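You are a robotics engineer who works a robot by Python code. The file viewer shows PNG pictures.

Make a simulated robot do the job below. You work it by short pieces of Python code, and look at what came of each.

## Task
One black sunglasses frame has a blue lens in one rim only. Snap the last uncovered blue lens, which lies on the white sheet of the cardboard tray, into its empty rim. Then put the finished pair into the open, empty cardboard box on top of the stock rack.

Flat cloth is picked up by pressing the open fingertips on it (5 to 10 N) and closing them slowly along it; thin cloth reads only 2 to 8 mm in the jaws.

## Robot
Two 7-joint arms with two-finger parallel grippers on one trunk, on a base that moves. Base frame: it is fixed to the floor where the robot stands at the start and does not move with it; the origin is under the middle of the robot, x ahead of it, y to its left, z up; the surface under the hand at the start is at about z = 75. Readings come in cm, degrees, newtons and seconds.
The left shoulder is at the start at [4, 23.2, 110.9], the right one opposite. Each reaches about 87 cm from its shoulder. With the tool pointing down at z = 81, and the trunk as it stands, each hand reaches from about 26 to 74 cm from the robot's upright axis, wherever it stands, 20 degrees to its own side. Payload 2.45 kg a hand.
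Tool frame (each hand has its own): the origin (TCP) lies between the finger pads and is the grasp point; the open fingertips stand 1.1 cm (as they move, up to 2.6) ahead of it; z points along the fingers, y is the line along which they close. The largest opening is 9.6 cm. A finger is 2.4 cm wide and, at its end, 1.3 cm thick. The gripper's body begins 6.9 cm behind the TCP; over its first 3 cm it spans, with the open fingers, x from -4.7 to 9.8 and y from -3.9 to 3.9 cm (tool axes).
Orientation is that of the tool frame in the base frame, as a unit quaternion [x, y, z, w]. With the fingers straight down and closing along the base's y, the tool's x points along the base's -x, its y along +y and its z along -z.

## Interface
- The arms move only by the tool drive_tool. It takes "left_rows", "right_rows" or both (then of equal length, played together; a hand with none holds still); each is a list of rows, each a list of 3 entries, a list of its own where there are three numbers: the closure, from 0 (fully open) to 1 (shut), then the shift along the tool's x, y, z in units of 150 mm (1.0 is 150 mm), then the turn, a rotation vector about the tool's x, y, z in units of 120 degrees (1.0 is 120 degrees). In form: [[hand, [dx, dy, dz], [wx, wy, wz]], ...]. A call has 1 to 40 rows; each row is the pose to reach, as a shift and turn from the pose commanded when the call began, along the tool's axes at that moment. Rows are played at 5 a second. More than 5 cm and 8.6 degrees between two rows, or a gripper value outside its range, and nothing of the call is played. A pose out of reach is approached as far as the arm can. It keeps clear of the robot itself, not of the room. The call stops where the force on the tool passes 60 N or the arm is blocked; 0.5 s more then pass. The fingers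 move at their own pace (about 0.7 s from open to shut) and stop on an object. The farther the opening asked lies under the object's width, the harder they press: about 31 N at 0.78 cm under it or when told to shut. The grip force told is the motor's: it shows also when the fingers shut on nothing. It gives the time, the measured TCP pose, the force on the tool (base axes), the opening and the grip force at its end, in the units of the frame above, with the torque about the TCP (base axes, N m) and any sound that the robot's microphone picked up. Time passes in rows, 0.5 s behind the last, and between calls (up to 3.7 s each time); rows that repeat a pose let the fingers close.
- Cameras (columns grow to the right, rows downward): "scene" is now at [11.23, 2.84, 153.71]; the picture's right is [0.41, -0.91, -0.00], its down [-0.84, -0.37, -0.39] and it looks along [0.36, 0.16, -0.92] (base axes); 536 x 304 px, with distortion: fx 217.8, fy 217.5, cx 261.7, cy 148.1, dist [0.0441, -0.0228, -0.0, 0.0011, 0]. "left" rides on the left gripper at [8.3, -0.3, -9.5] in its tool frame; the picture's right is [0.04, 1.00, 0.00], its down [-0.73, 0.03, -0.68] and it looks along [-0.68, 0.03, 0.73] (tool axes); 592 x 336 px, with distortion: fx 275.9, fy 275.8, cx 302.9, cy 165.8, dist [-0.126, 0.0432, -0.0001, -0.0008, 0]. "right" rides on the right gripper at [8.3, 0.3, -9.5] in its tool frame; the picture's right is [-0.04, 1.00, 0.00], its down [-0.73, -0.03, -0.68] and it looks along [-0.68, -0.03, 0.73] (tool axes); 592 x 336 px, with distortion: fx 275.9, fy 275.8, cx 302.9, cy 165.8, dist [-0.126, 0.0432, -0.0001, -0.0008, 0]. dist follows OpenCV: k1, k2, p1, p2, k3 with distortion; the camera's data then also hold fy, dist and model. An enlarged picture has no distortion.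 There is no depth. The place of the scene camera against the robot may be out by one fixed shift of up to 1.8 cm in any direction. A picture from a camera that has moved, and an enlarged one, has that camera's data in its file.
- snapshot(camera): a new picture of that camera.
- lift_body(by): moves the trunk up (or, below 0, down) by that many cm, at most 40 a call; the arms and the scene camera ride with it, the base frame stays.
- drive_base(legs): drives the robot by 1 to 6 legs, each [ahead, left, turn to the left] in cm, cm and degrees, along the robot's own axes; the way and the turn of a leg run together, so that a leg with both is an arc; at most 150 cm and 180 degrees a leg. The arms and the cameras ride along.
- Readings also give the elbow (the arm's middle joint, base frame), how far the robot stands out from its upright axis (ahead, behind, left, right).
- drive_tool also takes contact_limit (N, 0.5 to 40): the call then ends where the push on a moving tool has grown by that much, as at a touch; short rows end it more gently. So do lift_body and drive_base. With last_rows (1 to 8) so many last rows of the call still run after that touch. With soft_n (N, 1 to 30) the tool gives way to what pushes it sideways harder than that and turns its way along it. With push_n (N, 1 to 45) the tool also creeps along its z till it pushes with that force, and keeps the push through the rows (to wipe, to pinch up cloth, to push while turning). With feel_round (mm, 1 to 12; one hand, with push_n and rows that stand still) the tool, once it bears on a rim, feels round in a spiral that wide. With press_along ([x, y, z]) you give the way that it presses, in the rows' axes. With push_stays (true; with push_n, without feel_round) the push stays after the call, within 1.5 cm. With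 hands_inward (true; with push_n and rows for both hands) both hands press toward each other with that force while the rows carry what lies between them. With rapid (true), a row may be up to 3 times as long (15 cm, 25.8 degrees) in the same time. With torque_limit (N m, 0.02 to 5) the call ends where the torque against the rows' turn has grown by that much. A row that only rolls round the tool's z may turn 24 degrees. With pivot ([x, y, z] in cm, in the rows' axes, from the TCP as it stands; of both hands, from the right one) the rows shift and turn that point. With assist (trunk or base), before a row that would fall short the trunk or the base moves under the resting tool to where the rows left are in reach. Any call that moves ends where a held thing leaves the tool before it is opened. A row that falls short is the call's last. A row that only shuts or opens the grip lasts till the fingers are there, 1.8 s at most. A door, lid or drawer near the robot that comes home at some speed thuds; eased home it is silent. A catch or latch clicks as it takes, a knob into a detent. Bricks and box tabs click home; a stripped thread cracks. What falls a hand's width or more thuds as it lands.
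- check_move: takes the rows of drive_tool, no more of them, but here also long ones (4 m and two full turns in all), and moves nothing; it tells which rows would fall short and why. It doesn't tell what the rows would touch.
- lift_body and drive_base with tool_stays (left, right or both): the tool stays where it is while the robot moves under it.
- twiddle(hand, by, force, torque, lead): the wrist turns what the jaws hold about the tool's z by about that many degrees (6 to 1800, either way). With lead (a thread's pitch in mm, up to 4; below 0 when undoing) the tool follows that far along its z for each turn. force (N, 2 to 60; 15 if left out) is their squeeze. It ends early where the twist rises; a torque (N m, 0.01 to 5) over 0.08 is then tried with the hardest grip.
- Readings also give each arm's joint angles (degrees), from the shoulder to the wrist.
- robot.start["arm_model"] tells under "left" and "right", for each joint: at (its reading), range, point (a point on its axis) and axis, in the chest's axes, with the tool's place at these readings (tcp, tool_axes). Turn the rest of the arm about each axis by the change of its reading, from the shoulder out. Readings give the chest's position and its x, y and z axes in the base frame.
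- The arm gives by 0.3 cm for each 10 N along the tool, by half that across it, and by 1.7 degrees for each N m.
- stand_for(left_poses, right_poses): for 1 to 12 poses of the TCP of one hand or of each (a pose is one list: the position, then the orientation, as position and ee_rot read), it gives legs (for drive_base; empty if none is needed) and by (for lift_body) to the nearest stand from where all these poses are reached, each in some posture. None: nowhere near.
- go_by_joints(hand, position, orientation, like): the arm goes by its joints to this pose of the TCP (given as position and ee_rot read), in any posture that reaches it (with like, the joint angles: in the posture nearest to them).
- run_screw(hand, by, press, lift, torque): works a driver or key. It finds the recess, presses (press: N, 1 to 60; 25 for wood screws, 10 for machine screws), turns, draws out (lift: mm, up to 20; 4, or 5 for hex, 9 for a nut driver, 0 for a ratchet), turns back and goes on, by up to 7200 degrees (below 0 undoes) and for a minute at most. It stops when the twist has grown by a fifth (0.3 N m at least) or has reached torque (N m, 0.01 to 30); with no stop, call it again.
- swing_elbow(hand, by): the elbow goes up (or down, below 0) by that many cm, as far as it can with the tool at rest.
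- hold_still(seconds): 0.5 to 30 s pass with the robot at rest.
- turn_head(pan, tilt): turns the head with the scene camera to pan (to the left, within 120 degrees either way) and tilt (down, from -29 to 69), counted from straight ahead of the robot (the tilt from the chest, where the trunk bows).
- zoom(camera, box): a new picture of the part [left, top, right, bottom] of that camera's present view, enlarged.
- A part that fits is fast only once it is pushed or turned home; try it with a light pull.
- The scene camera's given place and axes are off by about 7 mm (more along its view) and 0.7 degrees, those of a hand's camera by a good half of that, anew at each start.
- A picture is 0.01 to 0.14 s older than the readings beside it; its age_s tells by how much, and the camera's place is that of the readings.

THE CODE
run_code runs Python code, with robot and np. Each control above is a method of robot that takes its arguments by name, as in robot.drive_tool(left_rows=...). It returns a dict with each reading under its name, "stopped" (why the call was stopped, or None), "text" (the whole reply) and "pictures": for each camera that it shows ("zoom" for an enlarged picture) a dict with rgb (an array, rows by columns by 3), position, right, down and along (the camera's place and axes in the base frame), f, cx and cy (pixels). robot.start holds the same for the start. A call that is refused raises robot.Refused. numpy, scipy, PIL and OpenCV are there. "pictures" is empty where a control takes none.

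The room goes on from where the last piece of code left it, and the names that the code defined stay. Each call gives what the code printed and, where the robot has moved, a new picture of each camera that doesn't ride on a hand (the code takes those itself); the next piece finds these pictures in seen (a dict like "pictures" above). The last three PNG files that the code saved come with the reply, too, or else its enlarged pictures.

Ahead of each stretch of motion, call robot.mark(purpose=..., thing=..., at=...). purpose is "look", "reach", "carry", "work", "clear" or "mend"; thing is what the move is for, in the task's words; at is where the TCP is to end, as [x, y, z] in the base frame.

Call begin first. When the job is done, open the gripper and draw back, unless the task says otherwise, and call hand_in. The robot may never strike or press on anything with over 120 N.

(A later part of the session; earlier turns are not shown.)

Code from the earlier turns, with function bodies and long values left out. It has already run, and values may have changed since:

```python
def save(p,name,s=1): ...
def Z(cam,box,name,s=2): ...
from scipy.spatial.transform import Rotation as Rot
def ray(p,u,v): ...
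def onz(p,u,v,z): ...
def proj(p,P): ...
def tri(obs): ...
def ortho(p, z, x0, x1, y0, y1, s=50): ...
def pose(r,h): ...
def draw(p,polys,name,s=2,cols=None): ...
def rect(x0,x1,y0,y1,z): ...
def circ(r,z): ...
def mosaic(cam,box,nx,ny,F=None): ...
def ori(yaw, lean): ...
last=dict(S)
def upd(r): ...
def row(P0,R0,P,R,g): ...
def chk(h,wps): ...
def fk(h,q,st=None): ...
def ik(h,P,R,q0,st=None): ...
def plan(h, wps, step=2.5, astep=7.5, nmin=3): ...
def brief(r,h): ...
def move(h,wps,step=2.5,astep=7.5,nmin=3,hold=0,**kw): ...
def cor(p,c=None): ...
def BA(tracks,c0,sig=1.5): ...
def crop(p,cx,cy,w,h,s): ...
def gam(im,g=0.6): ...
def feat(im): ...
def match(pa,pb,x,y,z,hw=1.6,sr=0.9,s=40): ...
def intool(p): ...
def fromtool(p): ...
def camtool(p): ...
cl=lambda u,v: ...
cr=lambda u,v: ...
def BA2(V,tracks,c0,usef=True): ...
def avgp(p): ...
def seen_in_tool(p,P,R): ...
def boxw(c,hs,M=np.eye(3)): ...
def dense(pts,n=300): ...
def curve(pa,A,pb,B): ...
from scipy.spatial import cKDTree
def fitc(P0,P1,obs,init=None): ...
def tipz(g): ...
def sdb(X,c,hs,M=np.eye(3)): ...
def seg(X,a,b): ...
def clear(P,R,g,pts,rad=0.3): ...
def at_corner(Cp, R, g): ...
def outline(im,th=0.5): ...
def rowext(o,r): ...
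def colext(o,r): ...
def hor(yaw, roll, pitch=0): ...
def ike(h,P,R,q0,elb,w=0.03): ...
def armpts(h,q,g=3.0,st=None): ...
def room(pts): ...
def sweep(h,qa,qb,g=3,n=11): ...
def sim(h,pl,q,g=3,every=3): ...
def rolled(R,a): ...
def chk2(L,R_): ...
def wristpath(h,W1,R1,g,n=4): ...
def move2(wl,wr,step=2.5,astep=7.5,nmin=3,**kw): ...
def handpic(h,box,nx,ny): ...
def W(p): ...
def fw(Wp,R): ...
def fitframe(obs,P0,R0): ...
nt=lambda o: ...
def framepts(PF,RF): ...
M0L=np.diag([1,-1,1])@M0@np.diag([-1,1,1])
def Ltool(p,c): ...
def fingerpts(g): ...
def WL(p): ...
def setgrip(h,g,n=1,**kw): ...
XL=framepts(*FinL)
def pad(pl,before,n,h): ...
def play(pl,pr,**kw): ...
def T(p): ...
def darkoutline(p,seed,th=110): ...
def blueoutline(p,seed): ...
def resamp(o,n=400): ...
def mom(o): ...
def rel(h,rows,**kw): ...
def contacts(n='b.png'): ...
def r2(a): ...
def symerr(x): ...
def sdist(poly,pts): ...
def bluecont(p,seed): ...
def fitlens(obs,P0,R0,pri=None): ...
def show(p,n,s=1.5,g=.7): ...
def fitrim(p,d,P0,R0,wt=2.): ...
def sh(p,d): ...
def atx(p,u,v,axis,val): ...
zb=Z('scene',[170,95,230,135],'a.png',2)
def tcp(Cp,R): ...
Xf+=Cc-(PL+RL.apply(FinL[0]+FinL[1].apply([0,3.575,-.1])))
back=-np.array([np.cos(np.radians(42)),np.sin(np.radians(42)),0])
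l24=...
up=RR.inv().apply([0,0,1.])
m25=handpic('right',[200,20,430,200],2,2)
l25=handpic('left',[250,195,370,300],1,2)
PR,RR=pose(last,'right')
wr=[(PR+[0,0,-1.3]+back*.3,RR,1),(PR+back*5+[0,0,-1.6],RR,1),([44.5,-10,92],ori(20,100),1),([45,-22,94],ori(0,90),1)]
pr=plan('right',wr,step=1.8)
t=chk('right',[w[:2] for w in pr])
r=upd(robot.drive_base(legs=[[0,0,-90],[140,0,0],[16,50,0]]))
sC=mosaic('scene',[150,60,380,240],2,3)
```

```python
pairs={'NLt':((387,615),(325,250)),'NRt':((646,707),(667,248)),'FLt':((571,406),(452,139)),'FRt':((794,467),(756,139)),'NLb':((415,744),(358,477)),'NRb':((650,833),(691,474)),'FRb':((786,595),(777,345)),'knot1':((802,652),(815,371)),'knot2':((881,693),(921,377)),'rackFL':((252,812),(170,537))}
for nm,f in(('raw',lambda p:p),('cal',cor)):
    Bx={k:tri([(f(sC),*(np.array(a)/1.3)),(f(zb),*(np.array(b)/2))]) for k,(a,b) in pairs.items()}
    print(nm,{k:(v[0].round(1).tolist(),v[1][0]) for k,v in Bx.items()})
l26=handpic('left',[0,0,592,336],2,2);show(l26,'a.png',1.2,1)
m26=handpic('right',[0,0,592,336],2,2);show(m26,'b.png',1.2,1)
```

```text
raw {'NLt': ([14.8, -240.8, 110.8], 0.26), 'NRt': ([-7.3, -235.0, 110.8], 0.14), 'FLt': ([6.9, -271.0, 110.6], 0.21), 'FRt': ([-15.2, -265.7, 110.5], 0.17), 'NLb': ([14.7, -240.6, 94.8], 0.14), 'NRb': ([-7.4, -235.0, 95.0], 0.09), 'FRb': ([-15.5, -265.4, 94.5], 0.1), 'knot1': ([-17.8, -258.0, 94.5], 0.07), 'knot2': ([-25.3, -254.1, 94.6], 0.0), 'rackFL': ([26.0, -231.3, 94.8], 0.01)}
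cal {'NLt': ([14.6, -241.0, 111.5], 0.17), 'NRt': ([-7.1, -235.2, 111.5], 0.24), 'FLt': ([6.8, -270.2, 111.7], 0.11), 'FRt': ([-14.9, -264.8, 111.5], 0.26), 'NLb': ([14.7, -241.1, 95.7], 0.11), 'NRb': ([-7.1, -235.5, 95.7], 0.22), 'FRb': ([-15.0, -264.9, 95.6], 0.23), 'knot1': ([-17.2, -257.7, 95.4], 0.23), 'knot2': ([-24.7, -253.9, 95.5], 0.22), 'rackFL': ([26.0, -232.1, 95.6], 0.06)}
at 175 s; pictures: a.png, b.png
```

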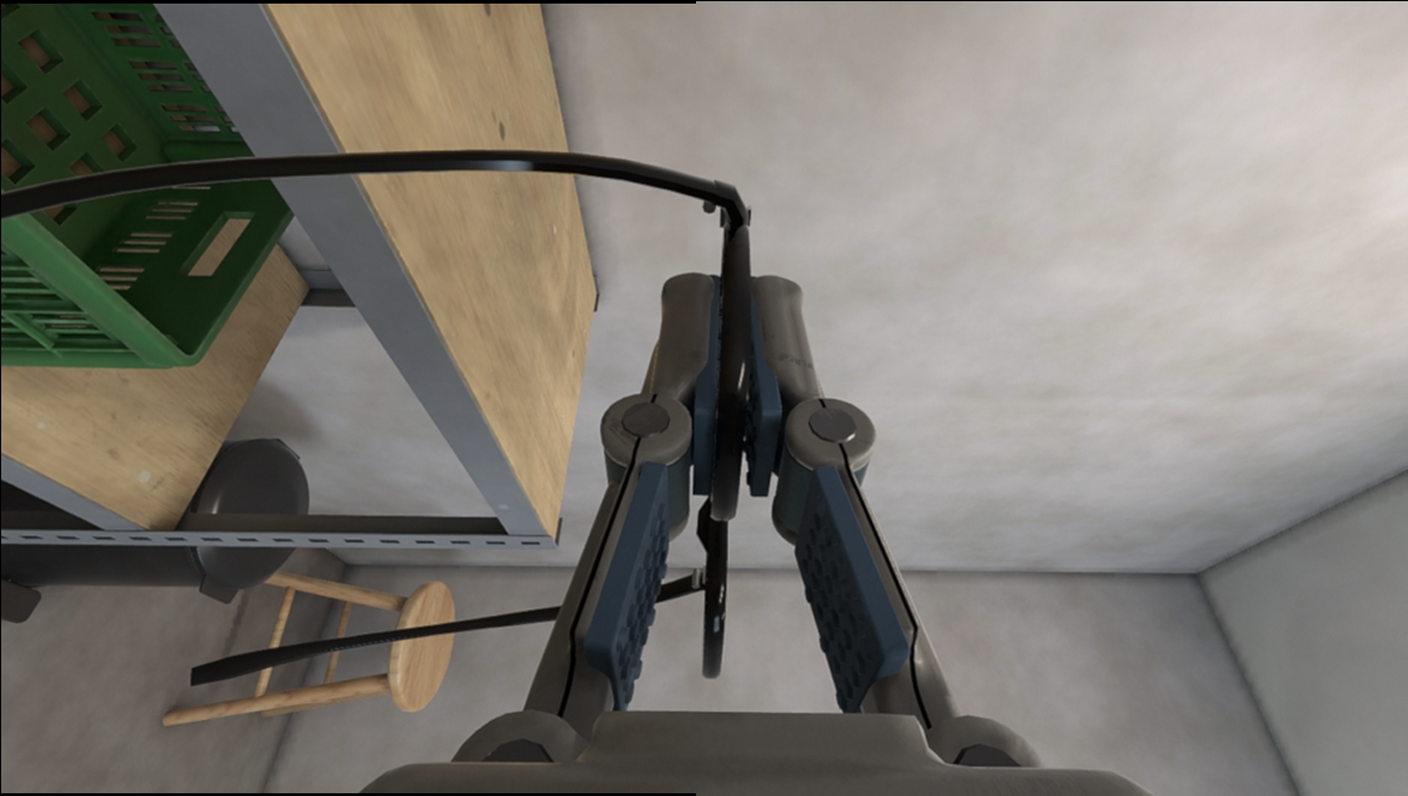

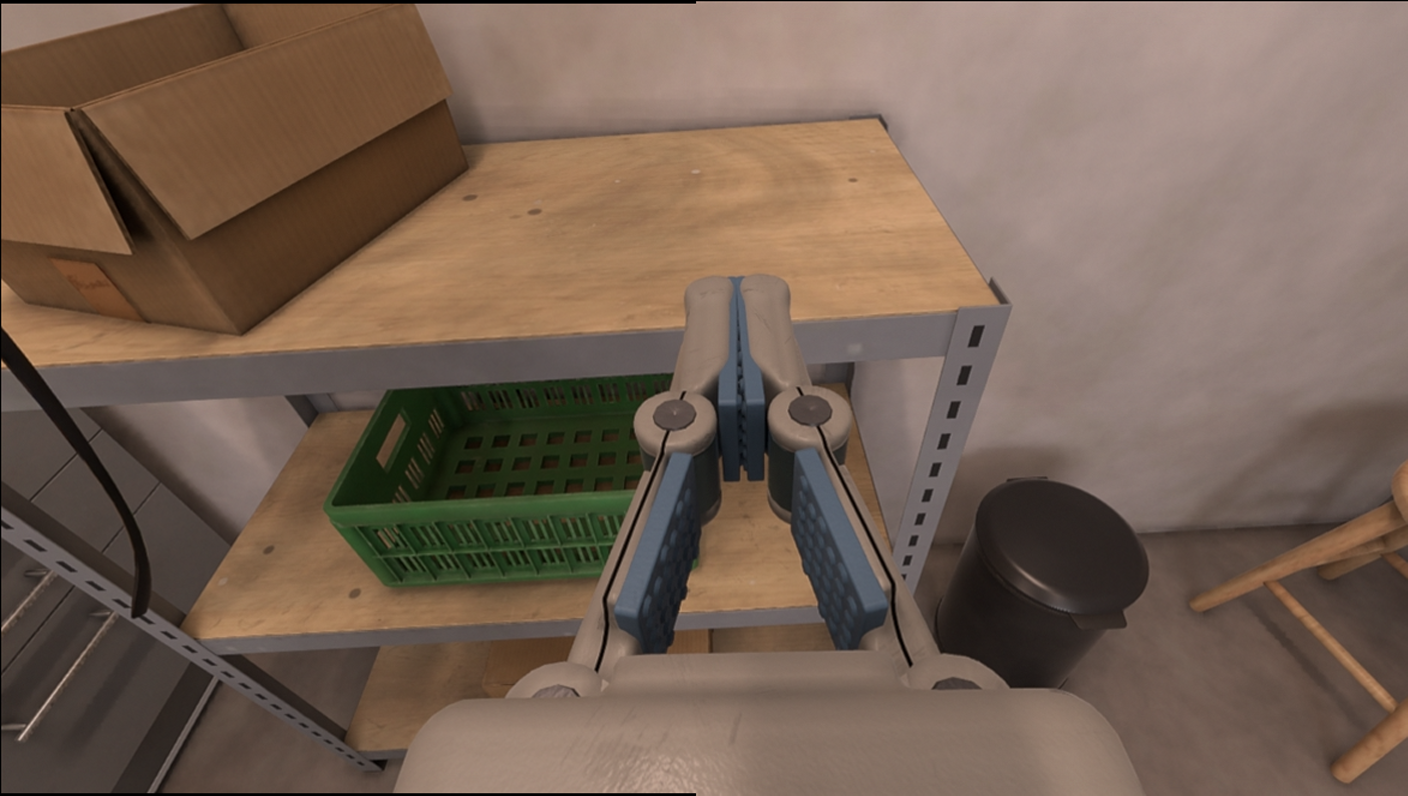

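```python
M26=W(m26)
for k,uv in{'NRt':(75,109),'NRb':(240,334),'FRb':(468,168),'knot1':(469,198),'knot2':(534,212)}.items():
    print(k,tri([(cor(sC),*(np.array(pairs[k][0])/1.3)),(M26,*(np.array(uv)/1.2))]),tri([(sC,*(np.array(pairs[k][0])/1.3)),(M26,*(np.array(uv)/1.2))]))
Bc=np.array([-0.2,-253,95.6]);RB=Rot.from_euler('z',-104.7,degrees=True)
def handpts(g): return np.vstack([boxw([0,0,-9.1],[2.4,3.9,2.2]),boxw([-3.5,0,-9.8],[1.2,1.6,2.2]),boxw([8.9,-.3,-10.1],[1.2]*3,M0L),boxw([0,0,.3],[1.2,g/2+1.3,2.25]),boxw([0,0,-2],[1.25,g/2+2.2,.8]),circ(3.7,-14)])
for pit in(70,74,78,82,86):
    R=hor(-194.7,180,pit);A_=R.apply(XL);H_=R.apply(handpts(2.4));Q=RB.inv().apply(np.vstack([A_,H_]))
    print(pit,'lowest rim',A_[60:,2].min().round(2),'temple',(A_[:60,2].min()-.3).round(2),'finger',H_[:,2].min().round(2),R.apply(handpts(.6))[:,2].min().round(2),'ext',Q.min(0)[:2].round(1),Q.max(0)[:2].round(1))
Rb_=hor(-194.7,180,80);Q=RB.inv().apply(Rb_.apply(np.vstack([XL,handpts(2.4)])));off=-(Q.min(0)+Q.max(0))/2;off[2]=0
Pb_=Bc+RB.apply(off);Ph_=np.array([Pb_[0],Pb_[1]+32,117]);print(Pb_,Ph_)
qa=np.array(last['left_joint angles'])
for q7 in(-120,0,120):
    qb,e=ike('left',Ph_,Rb_,np.array([80,25,-70,65,-80,-90,q7]),[20,-197,134],.005);print(qb.round(),e,fk('left',qb)[2][3].round())
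    qb,e=ike('left',Ph_,Rb_,np.array([80,25,-70,65,70,-90,q7]),[20,-197,134],.005);print(qb.round(),e,fk('left',qb)[2][3].round())
```

```text
NRt (array([  -6.61, -235.62,  110.78]), [0.27, 0.27]) (array([  -7.09, -234.94,  110.83]), [0.08, 0.08])
NRb (array([  -6.64, -235.59,   95.07]), [0.36, 0.36]) (array([  -7.35, -234.57,   95.5 ]), [0.07, 0.07])
FRb (array([ -14.5 , -265.05,   95.11]), [0.33, 0.33]) (array([ -15.12, -263.85,   95.63]), [0.42, 0.42])
knot1 (array([ -16.75, -258.03,   94.8 ]), [0.36, 0.36]) (array([ -17.42, -256.73,   95.42]), [0.42, 0.42])
knot2 (array([ -24.27, -254.33,   94.7 ]), [0.33, 0.33]) (array([ -24.93, -252.83,   95.5 ]), [0.46, 0.46])
70 lowest rim -2.62 temple -3.85 finger -3.25 -2.94 ext [-11.1  -3.2] [10.6 14.6]
74 lowest rim -2.67 temple -3.11 finger -3.14 -2.89 ext [-11.1  -3.1] [10.6 14.8]
78 lowest rim -2.72 temple -2.45 finger -3.01 -2.83 ext [-11.1  -3.1] [10.6 14.9]
82 lowest rim -2.75 temple -2.31 finger -2.87 -2.75 ext [-11.1  -3.2] [10.6 14.9]
86 lowest rim -2.77 temple -2.28 finger -2.72 -2.66 ext [-11.1  -3.4] [10.6 14.8]
[  -5.94037549 -251.72452449   95.6       ] [  -5.94037549 -219.72452449  117.        ]
[  75.   32.  -67.   81.   84.  -97. -148.] 0.00013835703462642613 [  17. -197.  131.]
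[  80.   33.  -76.   81.   89.  -92. -148.] 5.857420347691925e-05 [  18. -197.  134.]
[  50.  -23.   21.   82.  -27. -115.  152.] 5.964935263357698 [ -11. -193.  120.]
[  80.   33.  -76.   81.   89.  -92. -148.] 0.00017834922268566834 [  18. -197.  134.]
[  50.  -23.   21.   82.  -27. -115.  152.] 5.964935123801767 [ -11. -193.  120.]
[  43.   -1.   -3.   87.   16. -115.  172.] 7.054224707693986 [   1. -192.  115.]
at 175 s; pictures: none, as the robot has not moved
```

```python
qb,e=ike('left',Ph_,Rb_,np.array([80,33,-76,81,89,-92,-148.]),[20,-197,134],.005)
def rackd(X,r=0):
    Y=RB.inv().apply(X-Bc);return min((sdb(Y,[0,0,7.7],[19,15,8.2])-r).min(),(sdb(X,[-19,-252,48],[46,21,47.7])-r).min())
Rpts=np.array([p[0] for p in armpts('right',np.array(last['right_joint angles']),0)]);out=[]
for t in np.linspace(0,1,11):
    q=qa+t*(qb-qa);P,R,J=fk('left',q);ap=armpts('left',q,.6);X=P+R.apply(XL)
    out.append([rackd(X),rackd(np.array([a[0] for a in ap]),np.array([a[1] for a in ap])),cKDTree(Rpts).query(X)[0].min()]);print(round(t,1),P.round(),J[3].round(),np.round(out[-1],1))
print('right hand after drive',rackd(Rpts+[0,-32,0],5))
if np.min(out)>5:
    robot.mark(purpose='carry',thing='finished pair into the cardboard box',at=[Pb_[0],Pb_[1],98.3])
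    r=upd(robot.go_by_joints(hand='left',position=list(Ph_),orientation=list(Rb_.as_quat()),like=[float(x) for x in qb]));brief(r,'left')
    if r['stopped'] is None and r['left_position'][2]>116 and r['left_finger_gap']>.4:
        r=upd(robot.drive_base(legs=[[32,0,0]]));brief(r,'left');print(r['robot x, y, heading'])
    sD=mosaic('scene',[130,90,310,290],2,3);show(sD,'a.png',1.3,1)
    l27=handpic('left',[0,0,592,336],2,2);show(l27,'b.png',1.2,1)
```

```text
0.0 [  -9. -216.  112.] [   6. -166.  104.] [12.5 12.6 24. ]
0.1 [ -13. -218.  112.] [   7. -171.  104.] [ 9.9 10.5 20.4]
0.2 [ -17. -220.  112.] [   8. -176.  106.] [ 9.  10.9 17.6]
0.3 [ -20. -221.  111.] [   9. -181.  108.] [ 9.4 12.  16. ]
0.4 [ -22. -221.  110.] [  11. -185.  110.] [ 9.1 10.  16. ]
0.5 [ -22. -222.  109.] [  12. -189.  113.] [ 8.1  8.9 17.7]
0.6 [ -20. -222.  109.] [  13. -191.  117.] [ 6.6  8.4 20.7]
0.7 [ -18. -221.  109.] [  14. -194.  121.] [ 5.5  8.4 24.7]
0.8 [ -14. -221.  111.] [  16. -195.  125.] [ 5.1  8.7 29.1]
0.9 [ -10. -221.  113.] [  17. -196.  130.] [ 6.1  8.5 33.7]
1.0 [  -6. -220.  117.] [  18. -197.  134.] [ 8.6 11.  37.8]
right hand after drive 10.732094591311267
stopped: None | t 178.1 | P [-5.92, -219.73, 116.91] q [-0.607, 0.79, 0.07, -0.053] | F [0.4, 0.1, -0.8] T [-0.01, -0.02, 0.01] | gap 0.59 31.0 | J [80.2, 33.9, -75.1, 82.7, 89.1, -92.7, -147.1] elb [18.39, -196.6, 133.45]
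stopped: None | t 180.7 | P [-5.98, -251.92, 116.91] q [-0.607, 0.79, 0.07, -0.053] | F [-0.8, 0.3, -0.2] T [-0.02, 0.0, -0.03] | gap 0.59 31.3 | J [80.2, 33.9, -75.1, 82.6, 89.0, -92.7, -147.1] elb [18.08, -228.95, 133.9]
[-21.56, -196.57, -90.0]
at 181 s; pictures: scene, a.png, b.png
```

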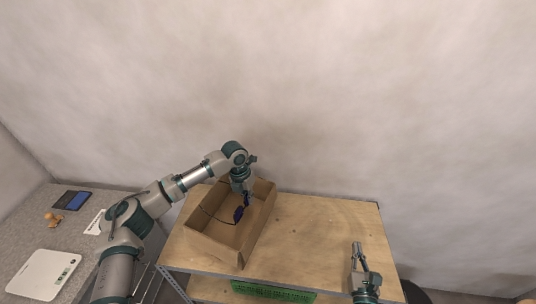

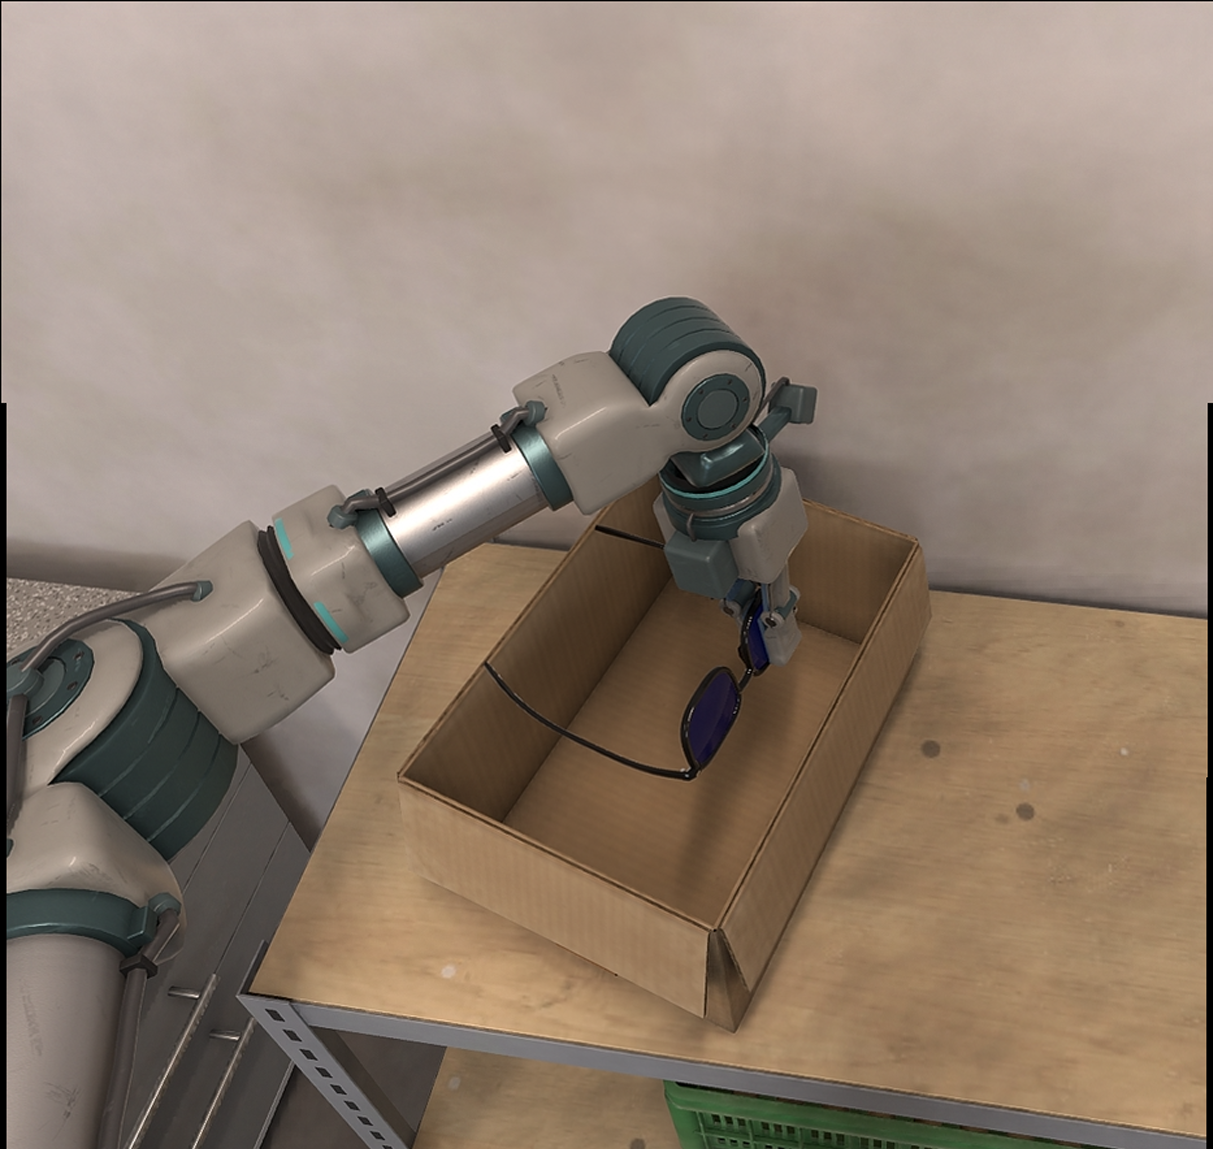

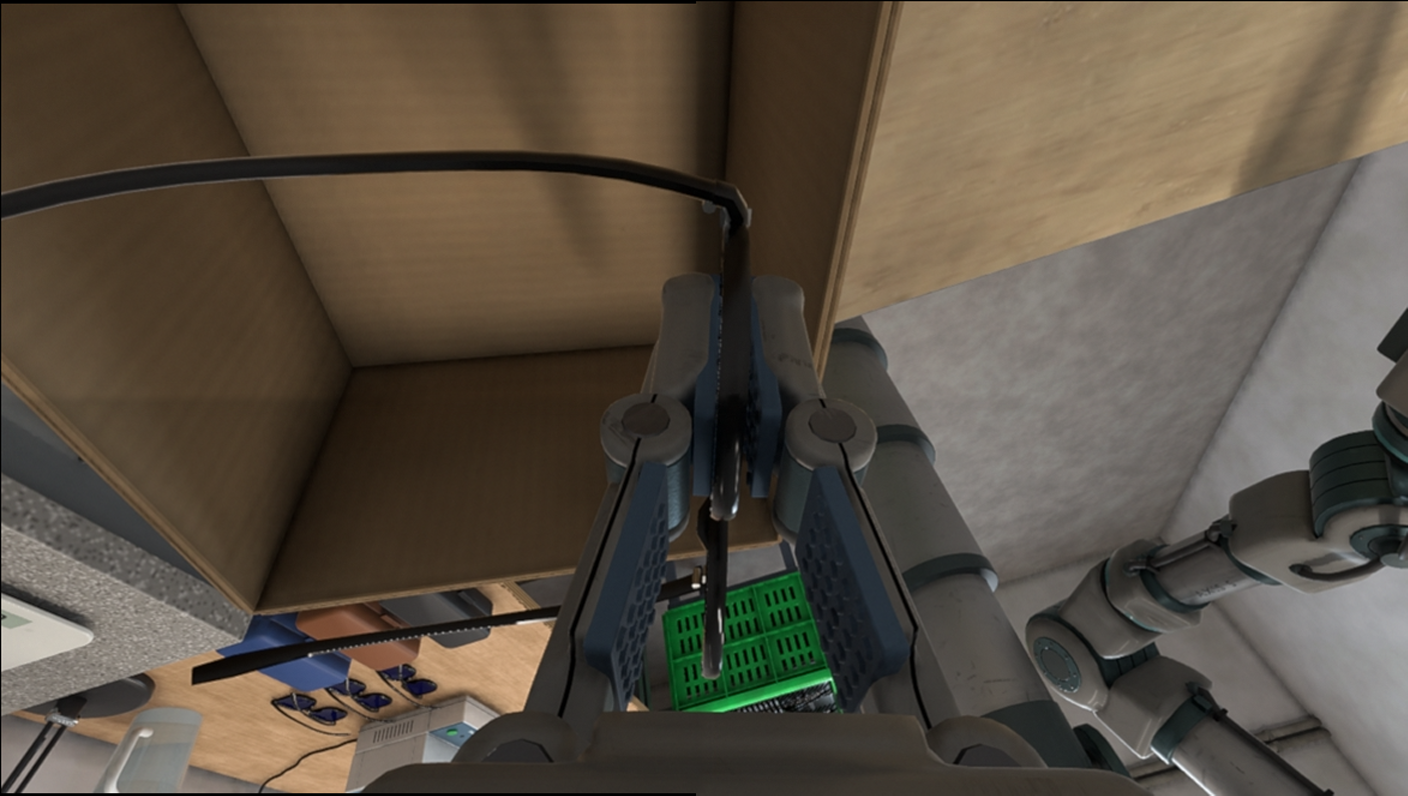

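```python
L27=WL(l27);PL,RL=pose(last,'left')
inb=lambda X:RB.inv().apply(np.array(X)-Bc).round(1)
a=tri([(L27,255/1.2,610/1.2),(cor(sD),404/1.3,776/1.3)]);print('NL inner top',a,inb(a[0]))
for n,uv,z in[('left wall top',(0,358),111),('NL top',(255,610),111),('right top',(880,5),111),('right top',(815,355),111),('floor NL',(353,367),95.6),('floor L',(178,6),95.6),('floor R',(734,5),95.6)]: print(n,inb(onz(L27,uv[0]/1.2,uv[1]/1.2,z)))
a=tri([(L27,192/1.2,676/1.2),(cor(sD),486/1.3,663/1.3)]);print('near tip',a,inb(a[0]))
Q=inb(PL+RL.apply(np.vstack([XL,handpts(2.4)])));print(Q.min(0),Q.max(0))
print('far corners',inb(onz(cor(sD),915/1.3,545/1.3,111.3)))
print(chk('left',[(PL+[0,0,-10],RL),(PL+[0,0,-20],RL)]))
q=np.array(last['left_joint angles'])
for dz in(5,10,15,19):
    q,e=ik('left',PL-[0,0,dz],RL,q);J=fk('left',q)[2];print(q.round(),J[3].round(),J[5].round())
```

```text
NL inner top (array([  14.82, -241.72,  111.01]), [0.07, 0.07]) [-14.7  11.7  15.4]
left wall top [-1.7 11.8 15.4]
NL top [-14.8  11.8  15.4]
right top [  6.  -10.1  15.4]
right top [ -3.9 -10.1  15.4]
floor NL [-14.9  12.    0. ]
floor L [ 3.2 11.8  0. ]
floor R [ 3.4 -9.9  0. ]
near tip (array([  10.23, -246.93,  116.7 ]), [0.03, 0.03]) [-8.5  8.5 21.1]
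[-10.6  -9.   18.4] [11.1  9.1 35.7]
far corners [ 15.1 -10.7  15.7]
every row is in reach
[  76.   33.  -77.   81.   86.  -88. -149.] [  18. -229.  131.] [  -2. -253.  132.]
[  72.   32.  -79.   78.   84.  -83. -151.] [  18. -228.  129.] [  -2. -253.  127.]
[  68.   31.  -80.   75.   81.  -79. -153.] [  17. -228.  127.] [  -2. -253.  122.]
[  65.   29.  -81.   71.   80.  -75. -155.] [  16. -228.  125.] [  -2. -253.  118.]
at 181 s; pictures: scene
```

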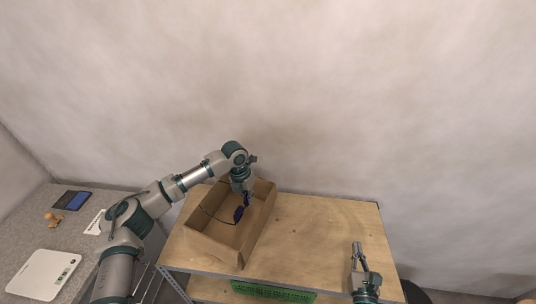

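```python
sft=RB.apply([0,.8,0])
r=move('left',[(PL+sft-[0,0,3],RL,1),(PL+sft-[0,0,16],RL,1)],step=1.8)
PL,RL=pose(last,'left');dn=RL.inv().apply([0,0,-1.])
if r['stopped'] is None:
    r=rel('left',[(1,dn*z) for z in np.r_[.4,.8,1.2,1.5,np.arange(1.7,4.4,.15)]],contact_limit=2.5)
sE=mosaic('scene',[170,150,290,275],2,2);show(sE,'a.png',1.6,.8)
l28=handpic('left',[0,0,592,336],2,2);show(l28,'b.png',1.2,.7)
```

```text
stopped: None | t 183.1 | P [-5.31, -252.22, 100.81] q [-0.607, 0.79, 0.071, -0.054] | F [-0.4, -0.3, -0.8] T [0.01, 0.02, -0.01] | gap 0.59 30.8 | J [67.2, 31.6, -80.0, 74.4, 81.0, -78.0, -154.1] elb [17.28, -227.52, 126.64]
   left joints allow a turn about the tool's z of : [10.0, -330.0]
stopped: stopped in row 17 (left hand): the force on the tool changed by as much as was asked; the commanded pose now lies on the row's line, as far along as the tool got | t 187.0 | P [-5.34, -252.28, 97.94] q [-0.607, 0.79, 0.07, -0.054] | F [-0.6, 1.0, -0.1] T [-0.01, 0.01, -0.02] | gap 0.59 30.6 | J [64.8, 30.2, -80.4, 71.1, 79.7, -75.4, -156.0] elb [16.37, -227.53, 125.2]
   left joints allow a turn about the tool's z of : [10.0, -360.0]
   stopped in row 17 (left hand) : the force on the tool changed by as much as was asked; the commanded pose now lies on the row's line, as far along as the tool got
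at 187 s; pictures: scene, a.png, b.png
```

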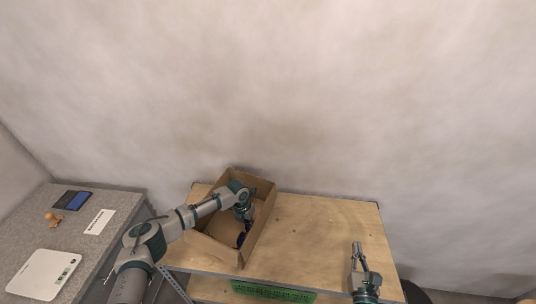

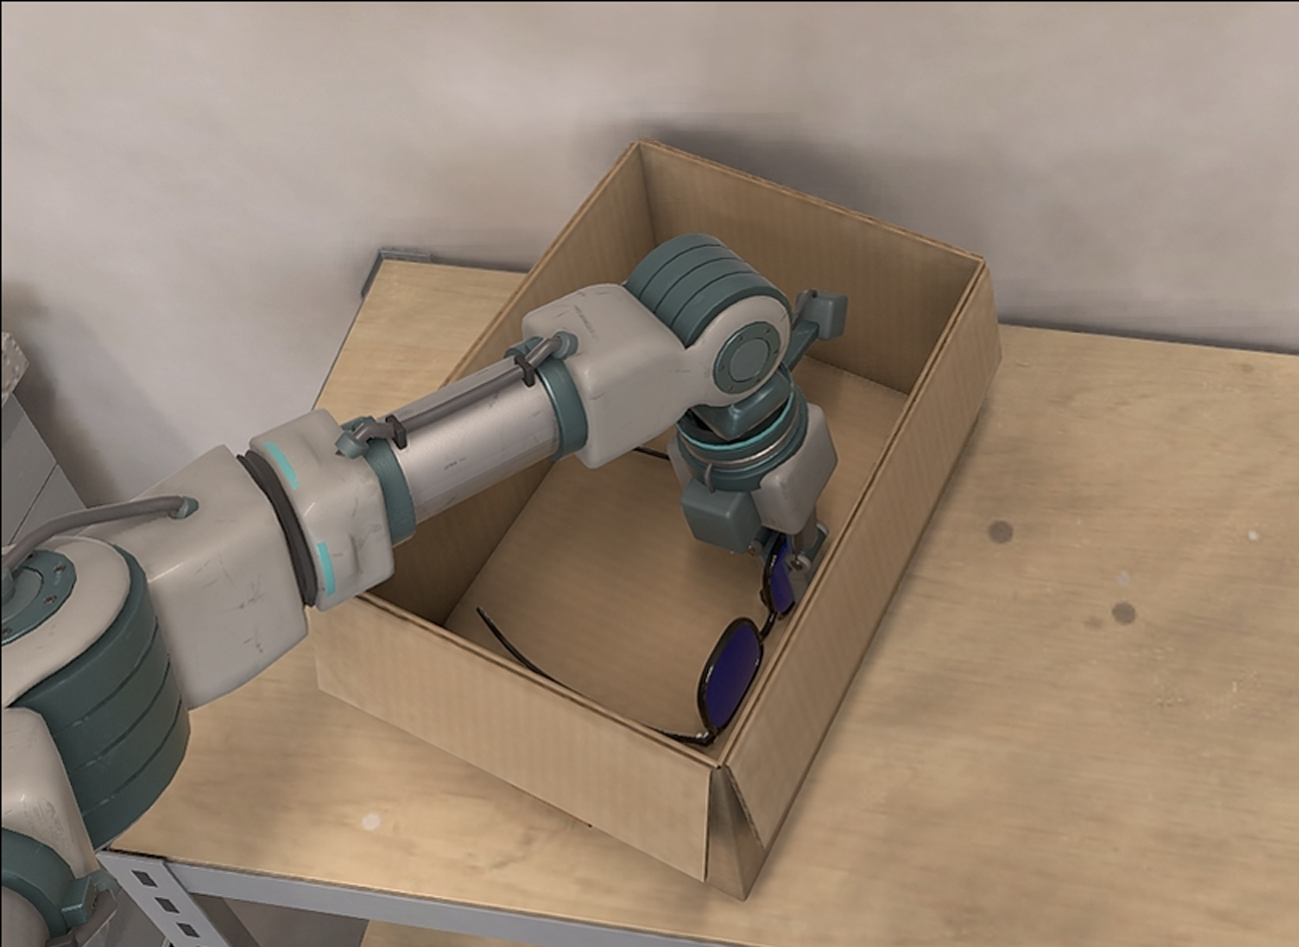

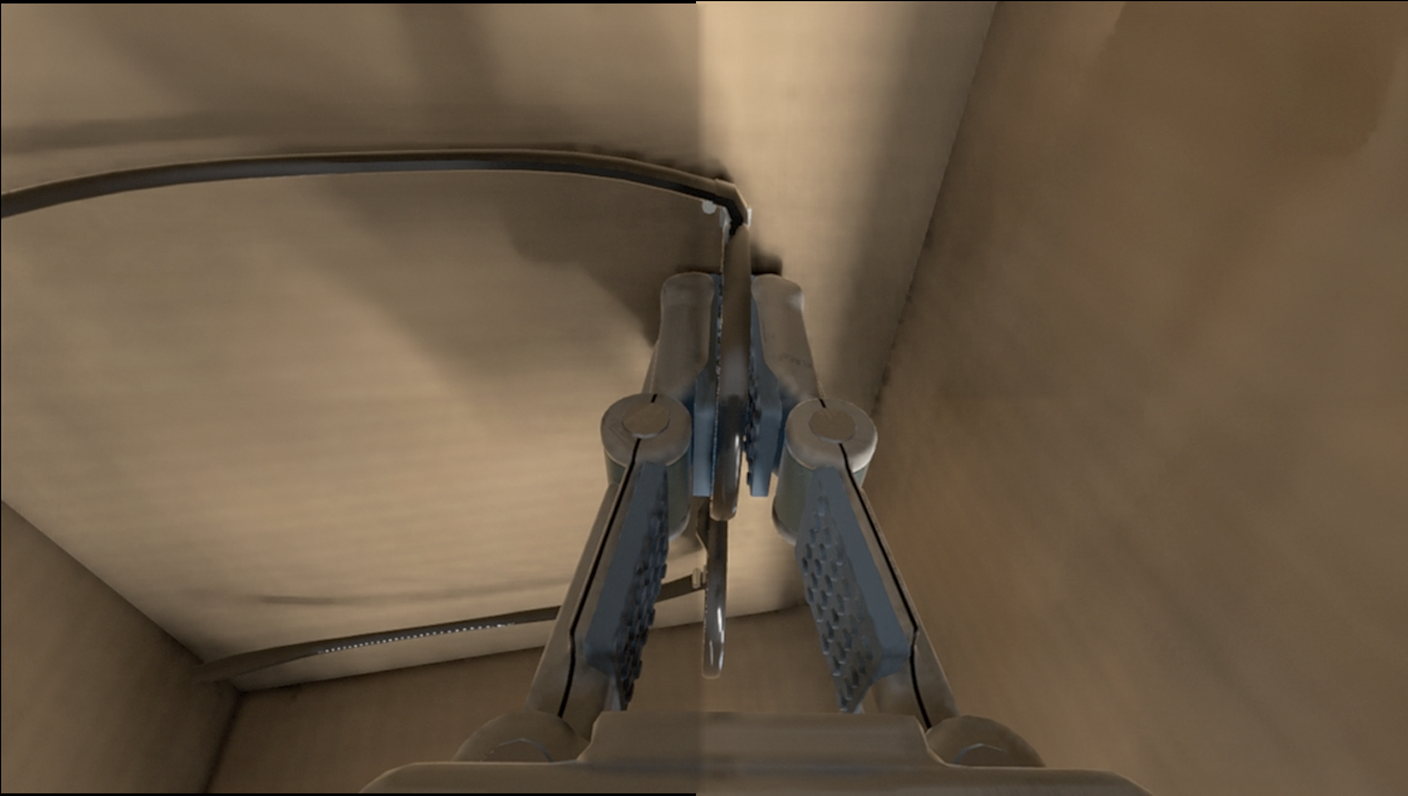

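```python
robot.mark(purpose='clear',thing='finished pair in the cardboard box',at=[-2,-244,121])
r=rel('left',[(.76,-dn*.12),(.76,-dn*.25),(.76,-dn*.35)])
l29=handpic('left',[0,0,592,336],1,1);show(l29,'c.png',2,.7)
PL,RL=pose(last,'left')
if r['left_finger_gap']>2:
    wl=[(PL+RL.apply([0,0,-6]),RL,.76),([PL[0]+2,PL[1],116],RL,.6),([0,-246,121],RL,.3)]
    t=chk('left',[w[:2] for w in wl]);print(t)
    r=move('left',wl if 'every' in t else wl[:2],step=1.8)
sF=mosaic('scene',[170,150,290,275],2,2);show(sF,'a.png',1.6,.8)
l30=handpic('left',[0,0,592,336],2,2);show(l30,'b.png',1.2,.7)
```

```text
stopped: None | t 187.8 | P [-5.26, -252.29, 98.24] q [-0.607, 0.79, 0.071, -0.054] | F [-0.9, -0.2, -0.1] T [0.0, -0.01, 0.0] | gap 2.32 0.1 | J [65.0, 30.4, -80.3, 71.6, 79.8, -75.8, -155.8] elb [16.52, -227.55, 125.33]
   left joints allow a turn about the tool's z of : [10.0, -360.0]
every row is in reach
stopped: None | t 191.8 | P [0.01, -245.85, 120.98] q [-0.605, 0.791, 0.07, -0.055] | F [-0.6, -0.8, 0.5] T [0.0, 0.02, -0.02] | gap 6.75 0.0 | J [79.7, 47.4, -69.8, 99.1, 93.2, -97.4, -143.8] elb [25.2, -224.1, 134.4]
   left joints allow a turn about the tool's z of : [20.0, -310.0]
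at 192 s; pictures: scene, c.png, a.png, b.png
```

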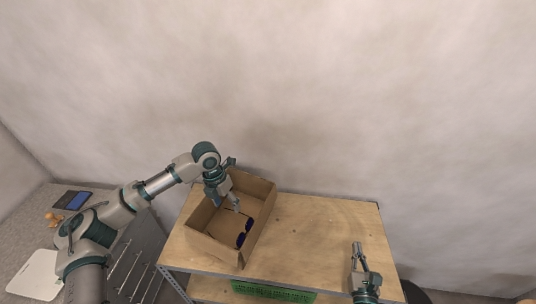

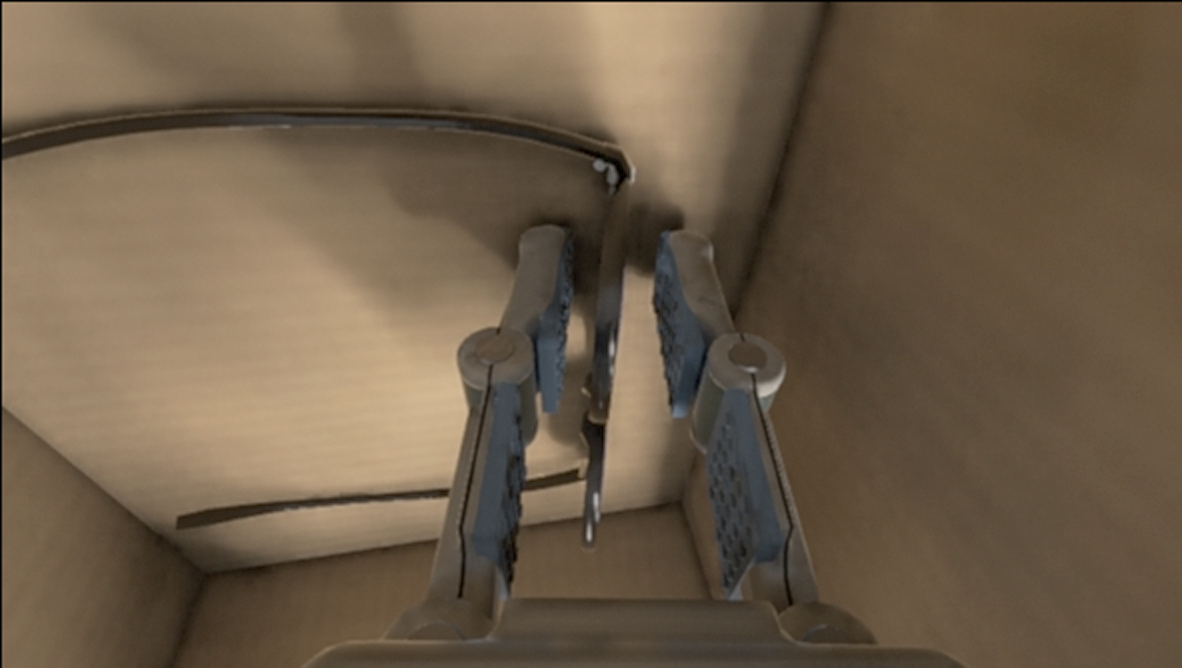

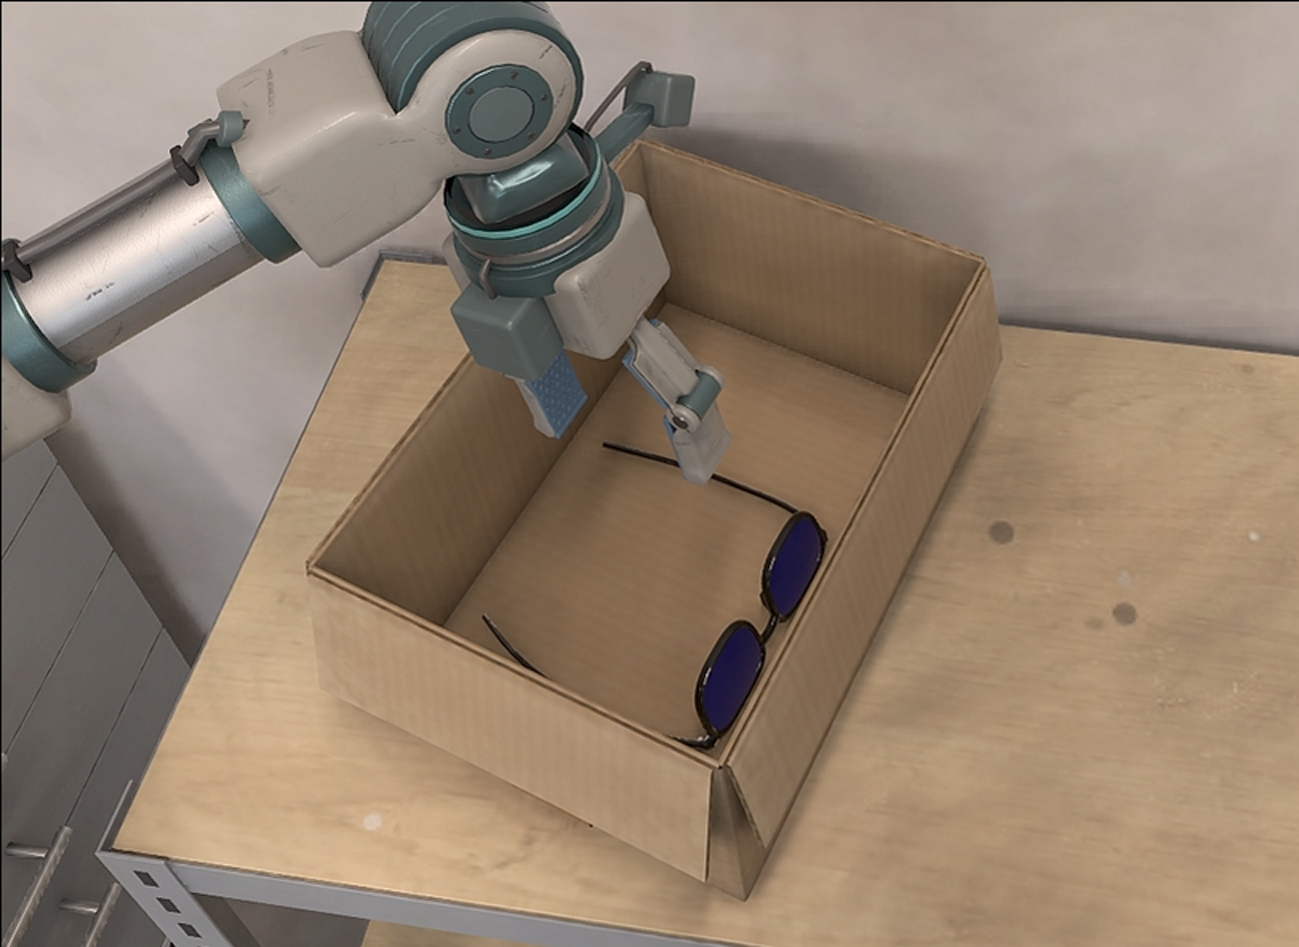

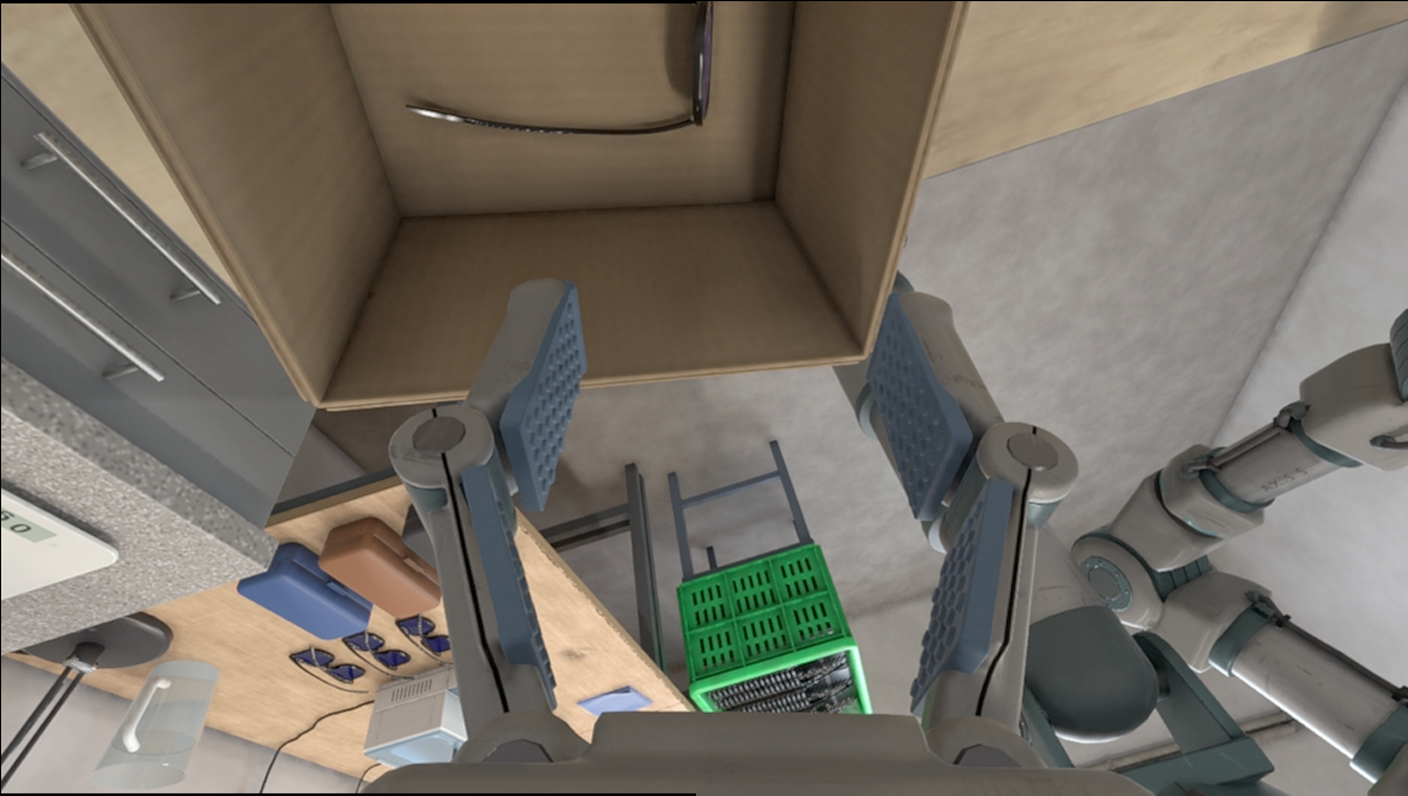

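```python
PL,RL=pose(last,'left');PR,RR=pose(last,'right')
robot.mark(purpose='clear',thing='finished pair in the cardboard box',at=list(PL+[0,6,3]))
r=move2([(PL+[0,6,3],RL,0)],[(PR,RR,0)])
z=robot.zoom(camera='scene',box=[205,200,262,255])['pictures']['zoom'];show(z,'a.png',3,.8)
```

```text
stopped: None | t 193.7 | P [-0.13, -239.78, 123.99] q [-0.609, 0.789, 0.071, -0.051] | F [-0.4, -0.4, -0.3] T [0.01, -0.03, 0.03] | gap 9.59 0.0 | J [82.0, 53.1, -68.4, 111.9, 98.6, -99.1, -135.0] elb [27.27, -222.09, 136.0]
   left joints allow a turn about the tool's z of : [30.0, -310.0]
   right joints allow a turn about the tool's z of : [10.0, -150.0]
stopped: None | t 193.7 | P [-43.58, -242.19, 111.14] q [0.501, -0.499, 0.501, 0.499] | F [-0.1, 0.3, 0.0] T [0.01, 0.0, -0.01] | gap 9.6 0.0 | J [-19.0, -18.0, 8.8, 127.4, -141.5, 23.5, -50.2] elb [-35.02, -191.12, 105.94]
   left joints allow a turn about the tool's z of : [30.0, -310.0]
   right joints allow a turn about the tool's z of : [10.0, -150.0]
at 194 s; pictures: scene, a.png
```

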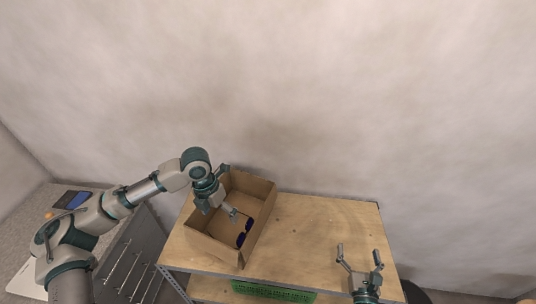

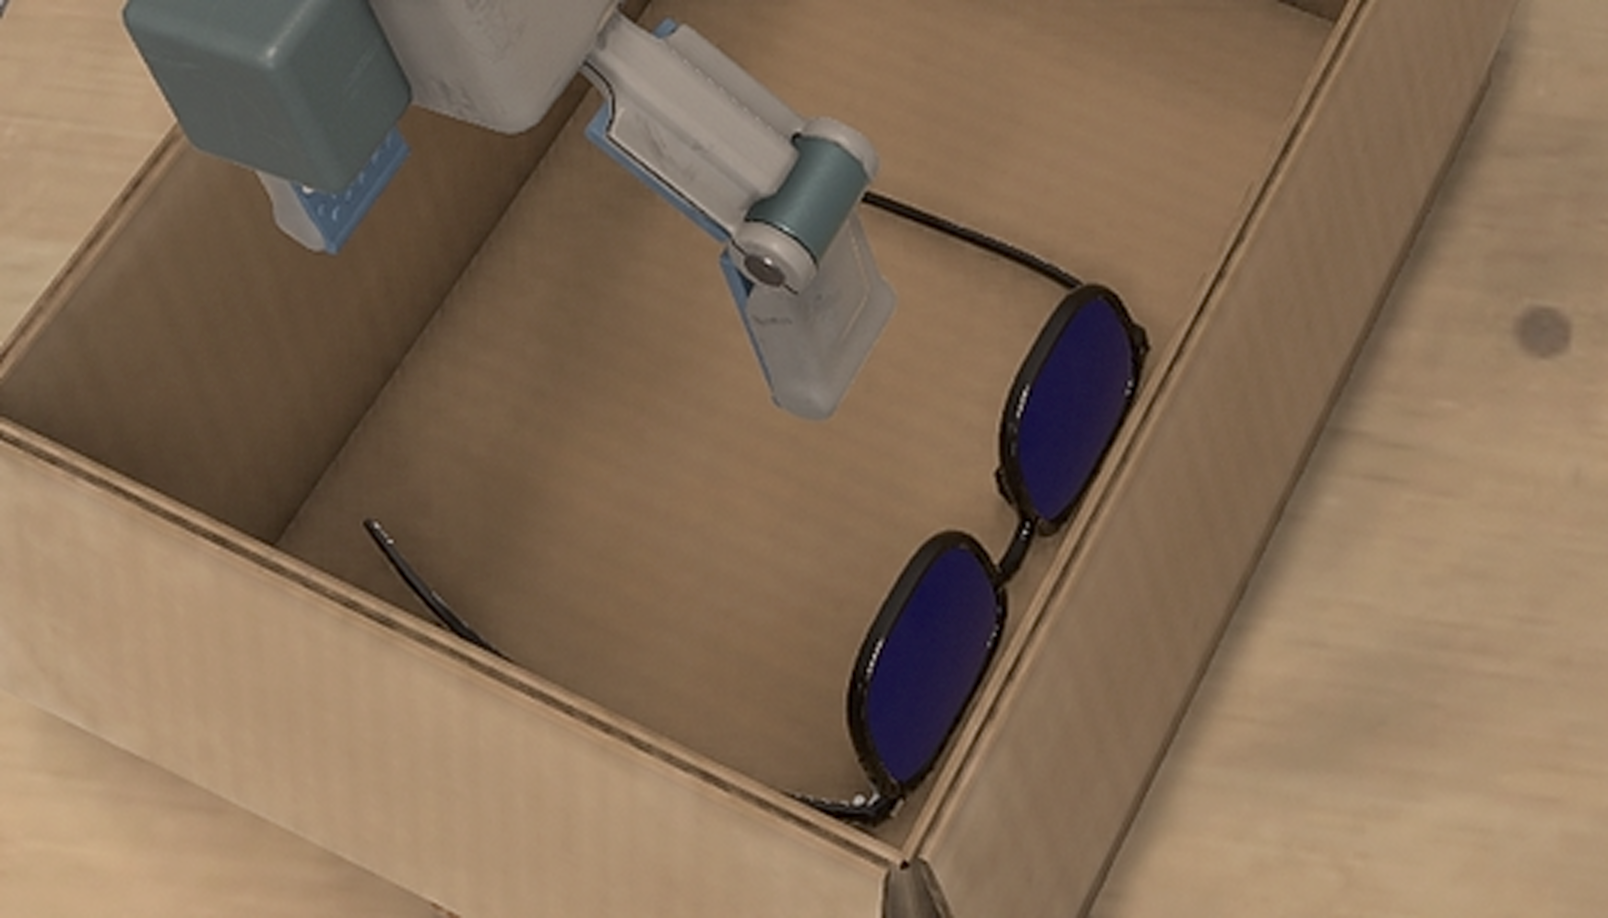

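Request:
hand_in()

```text
Handed in.
```

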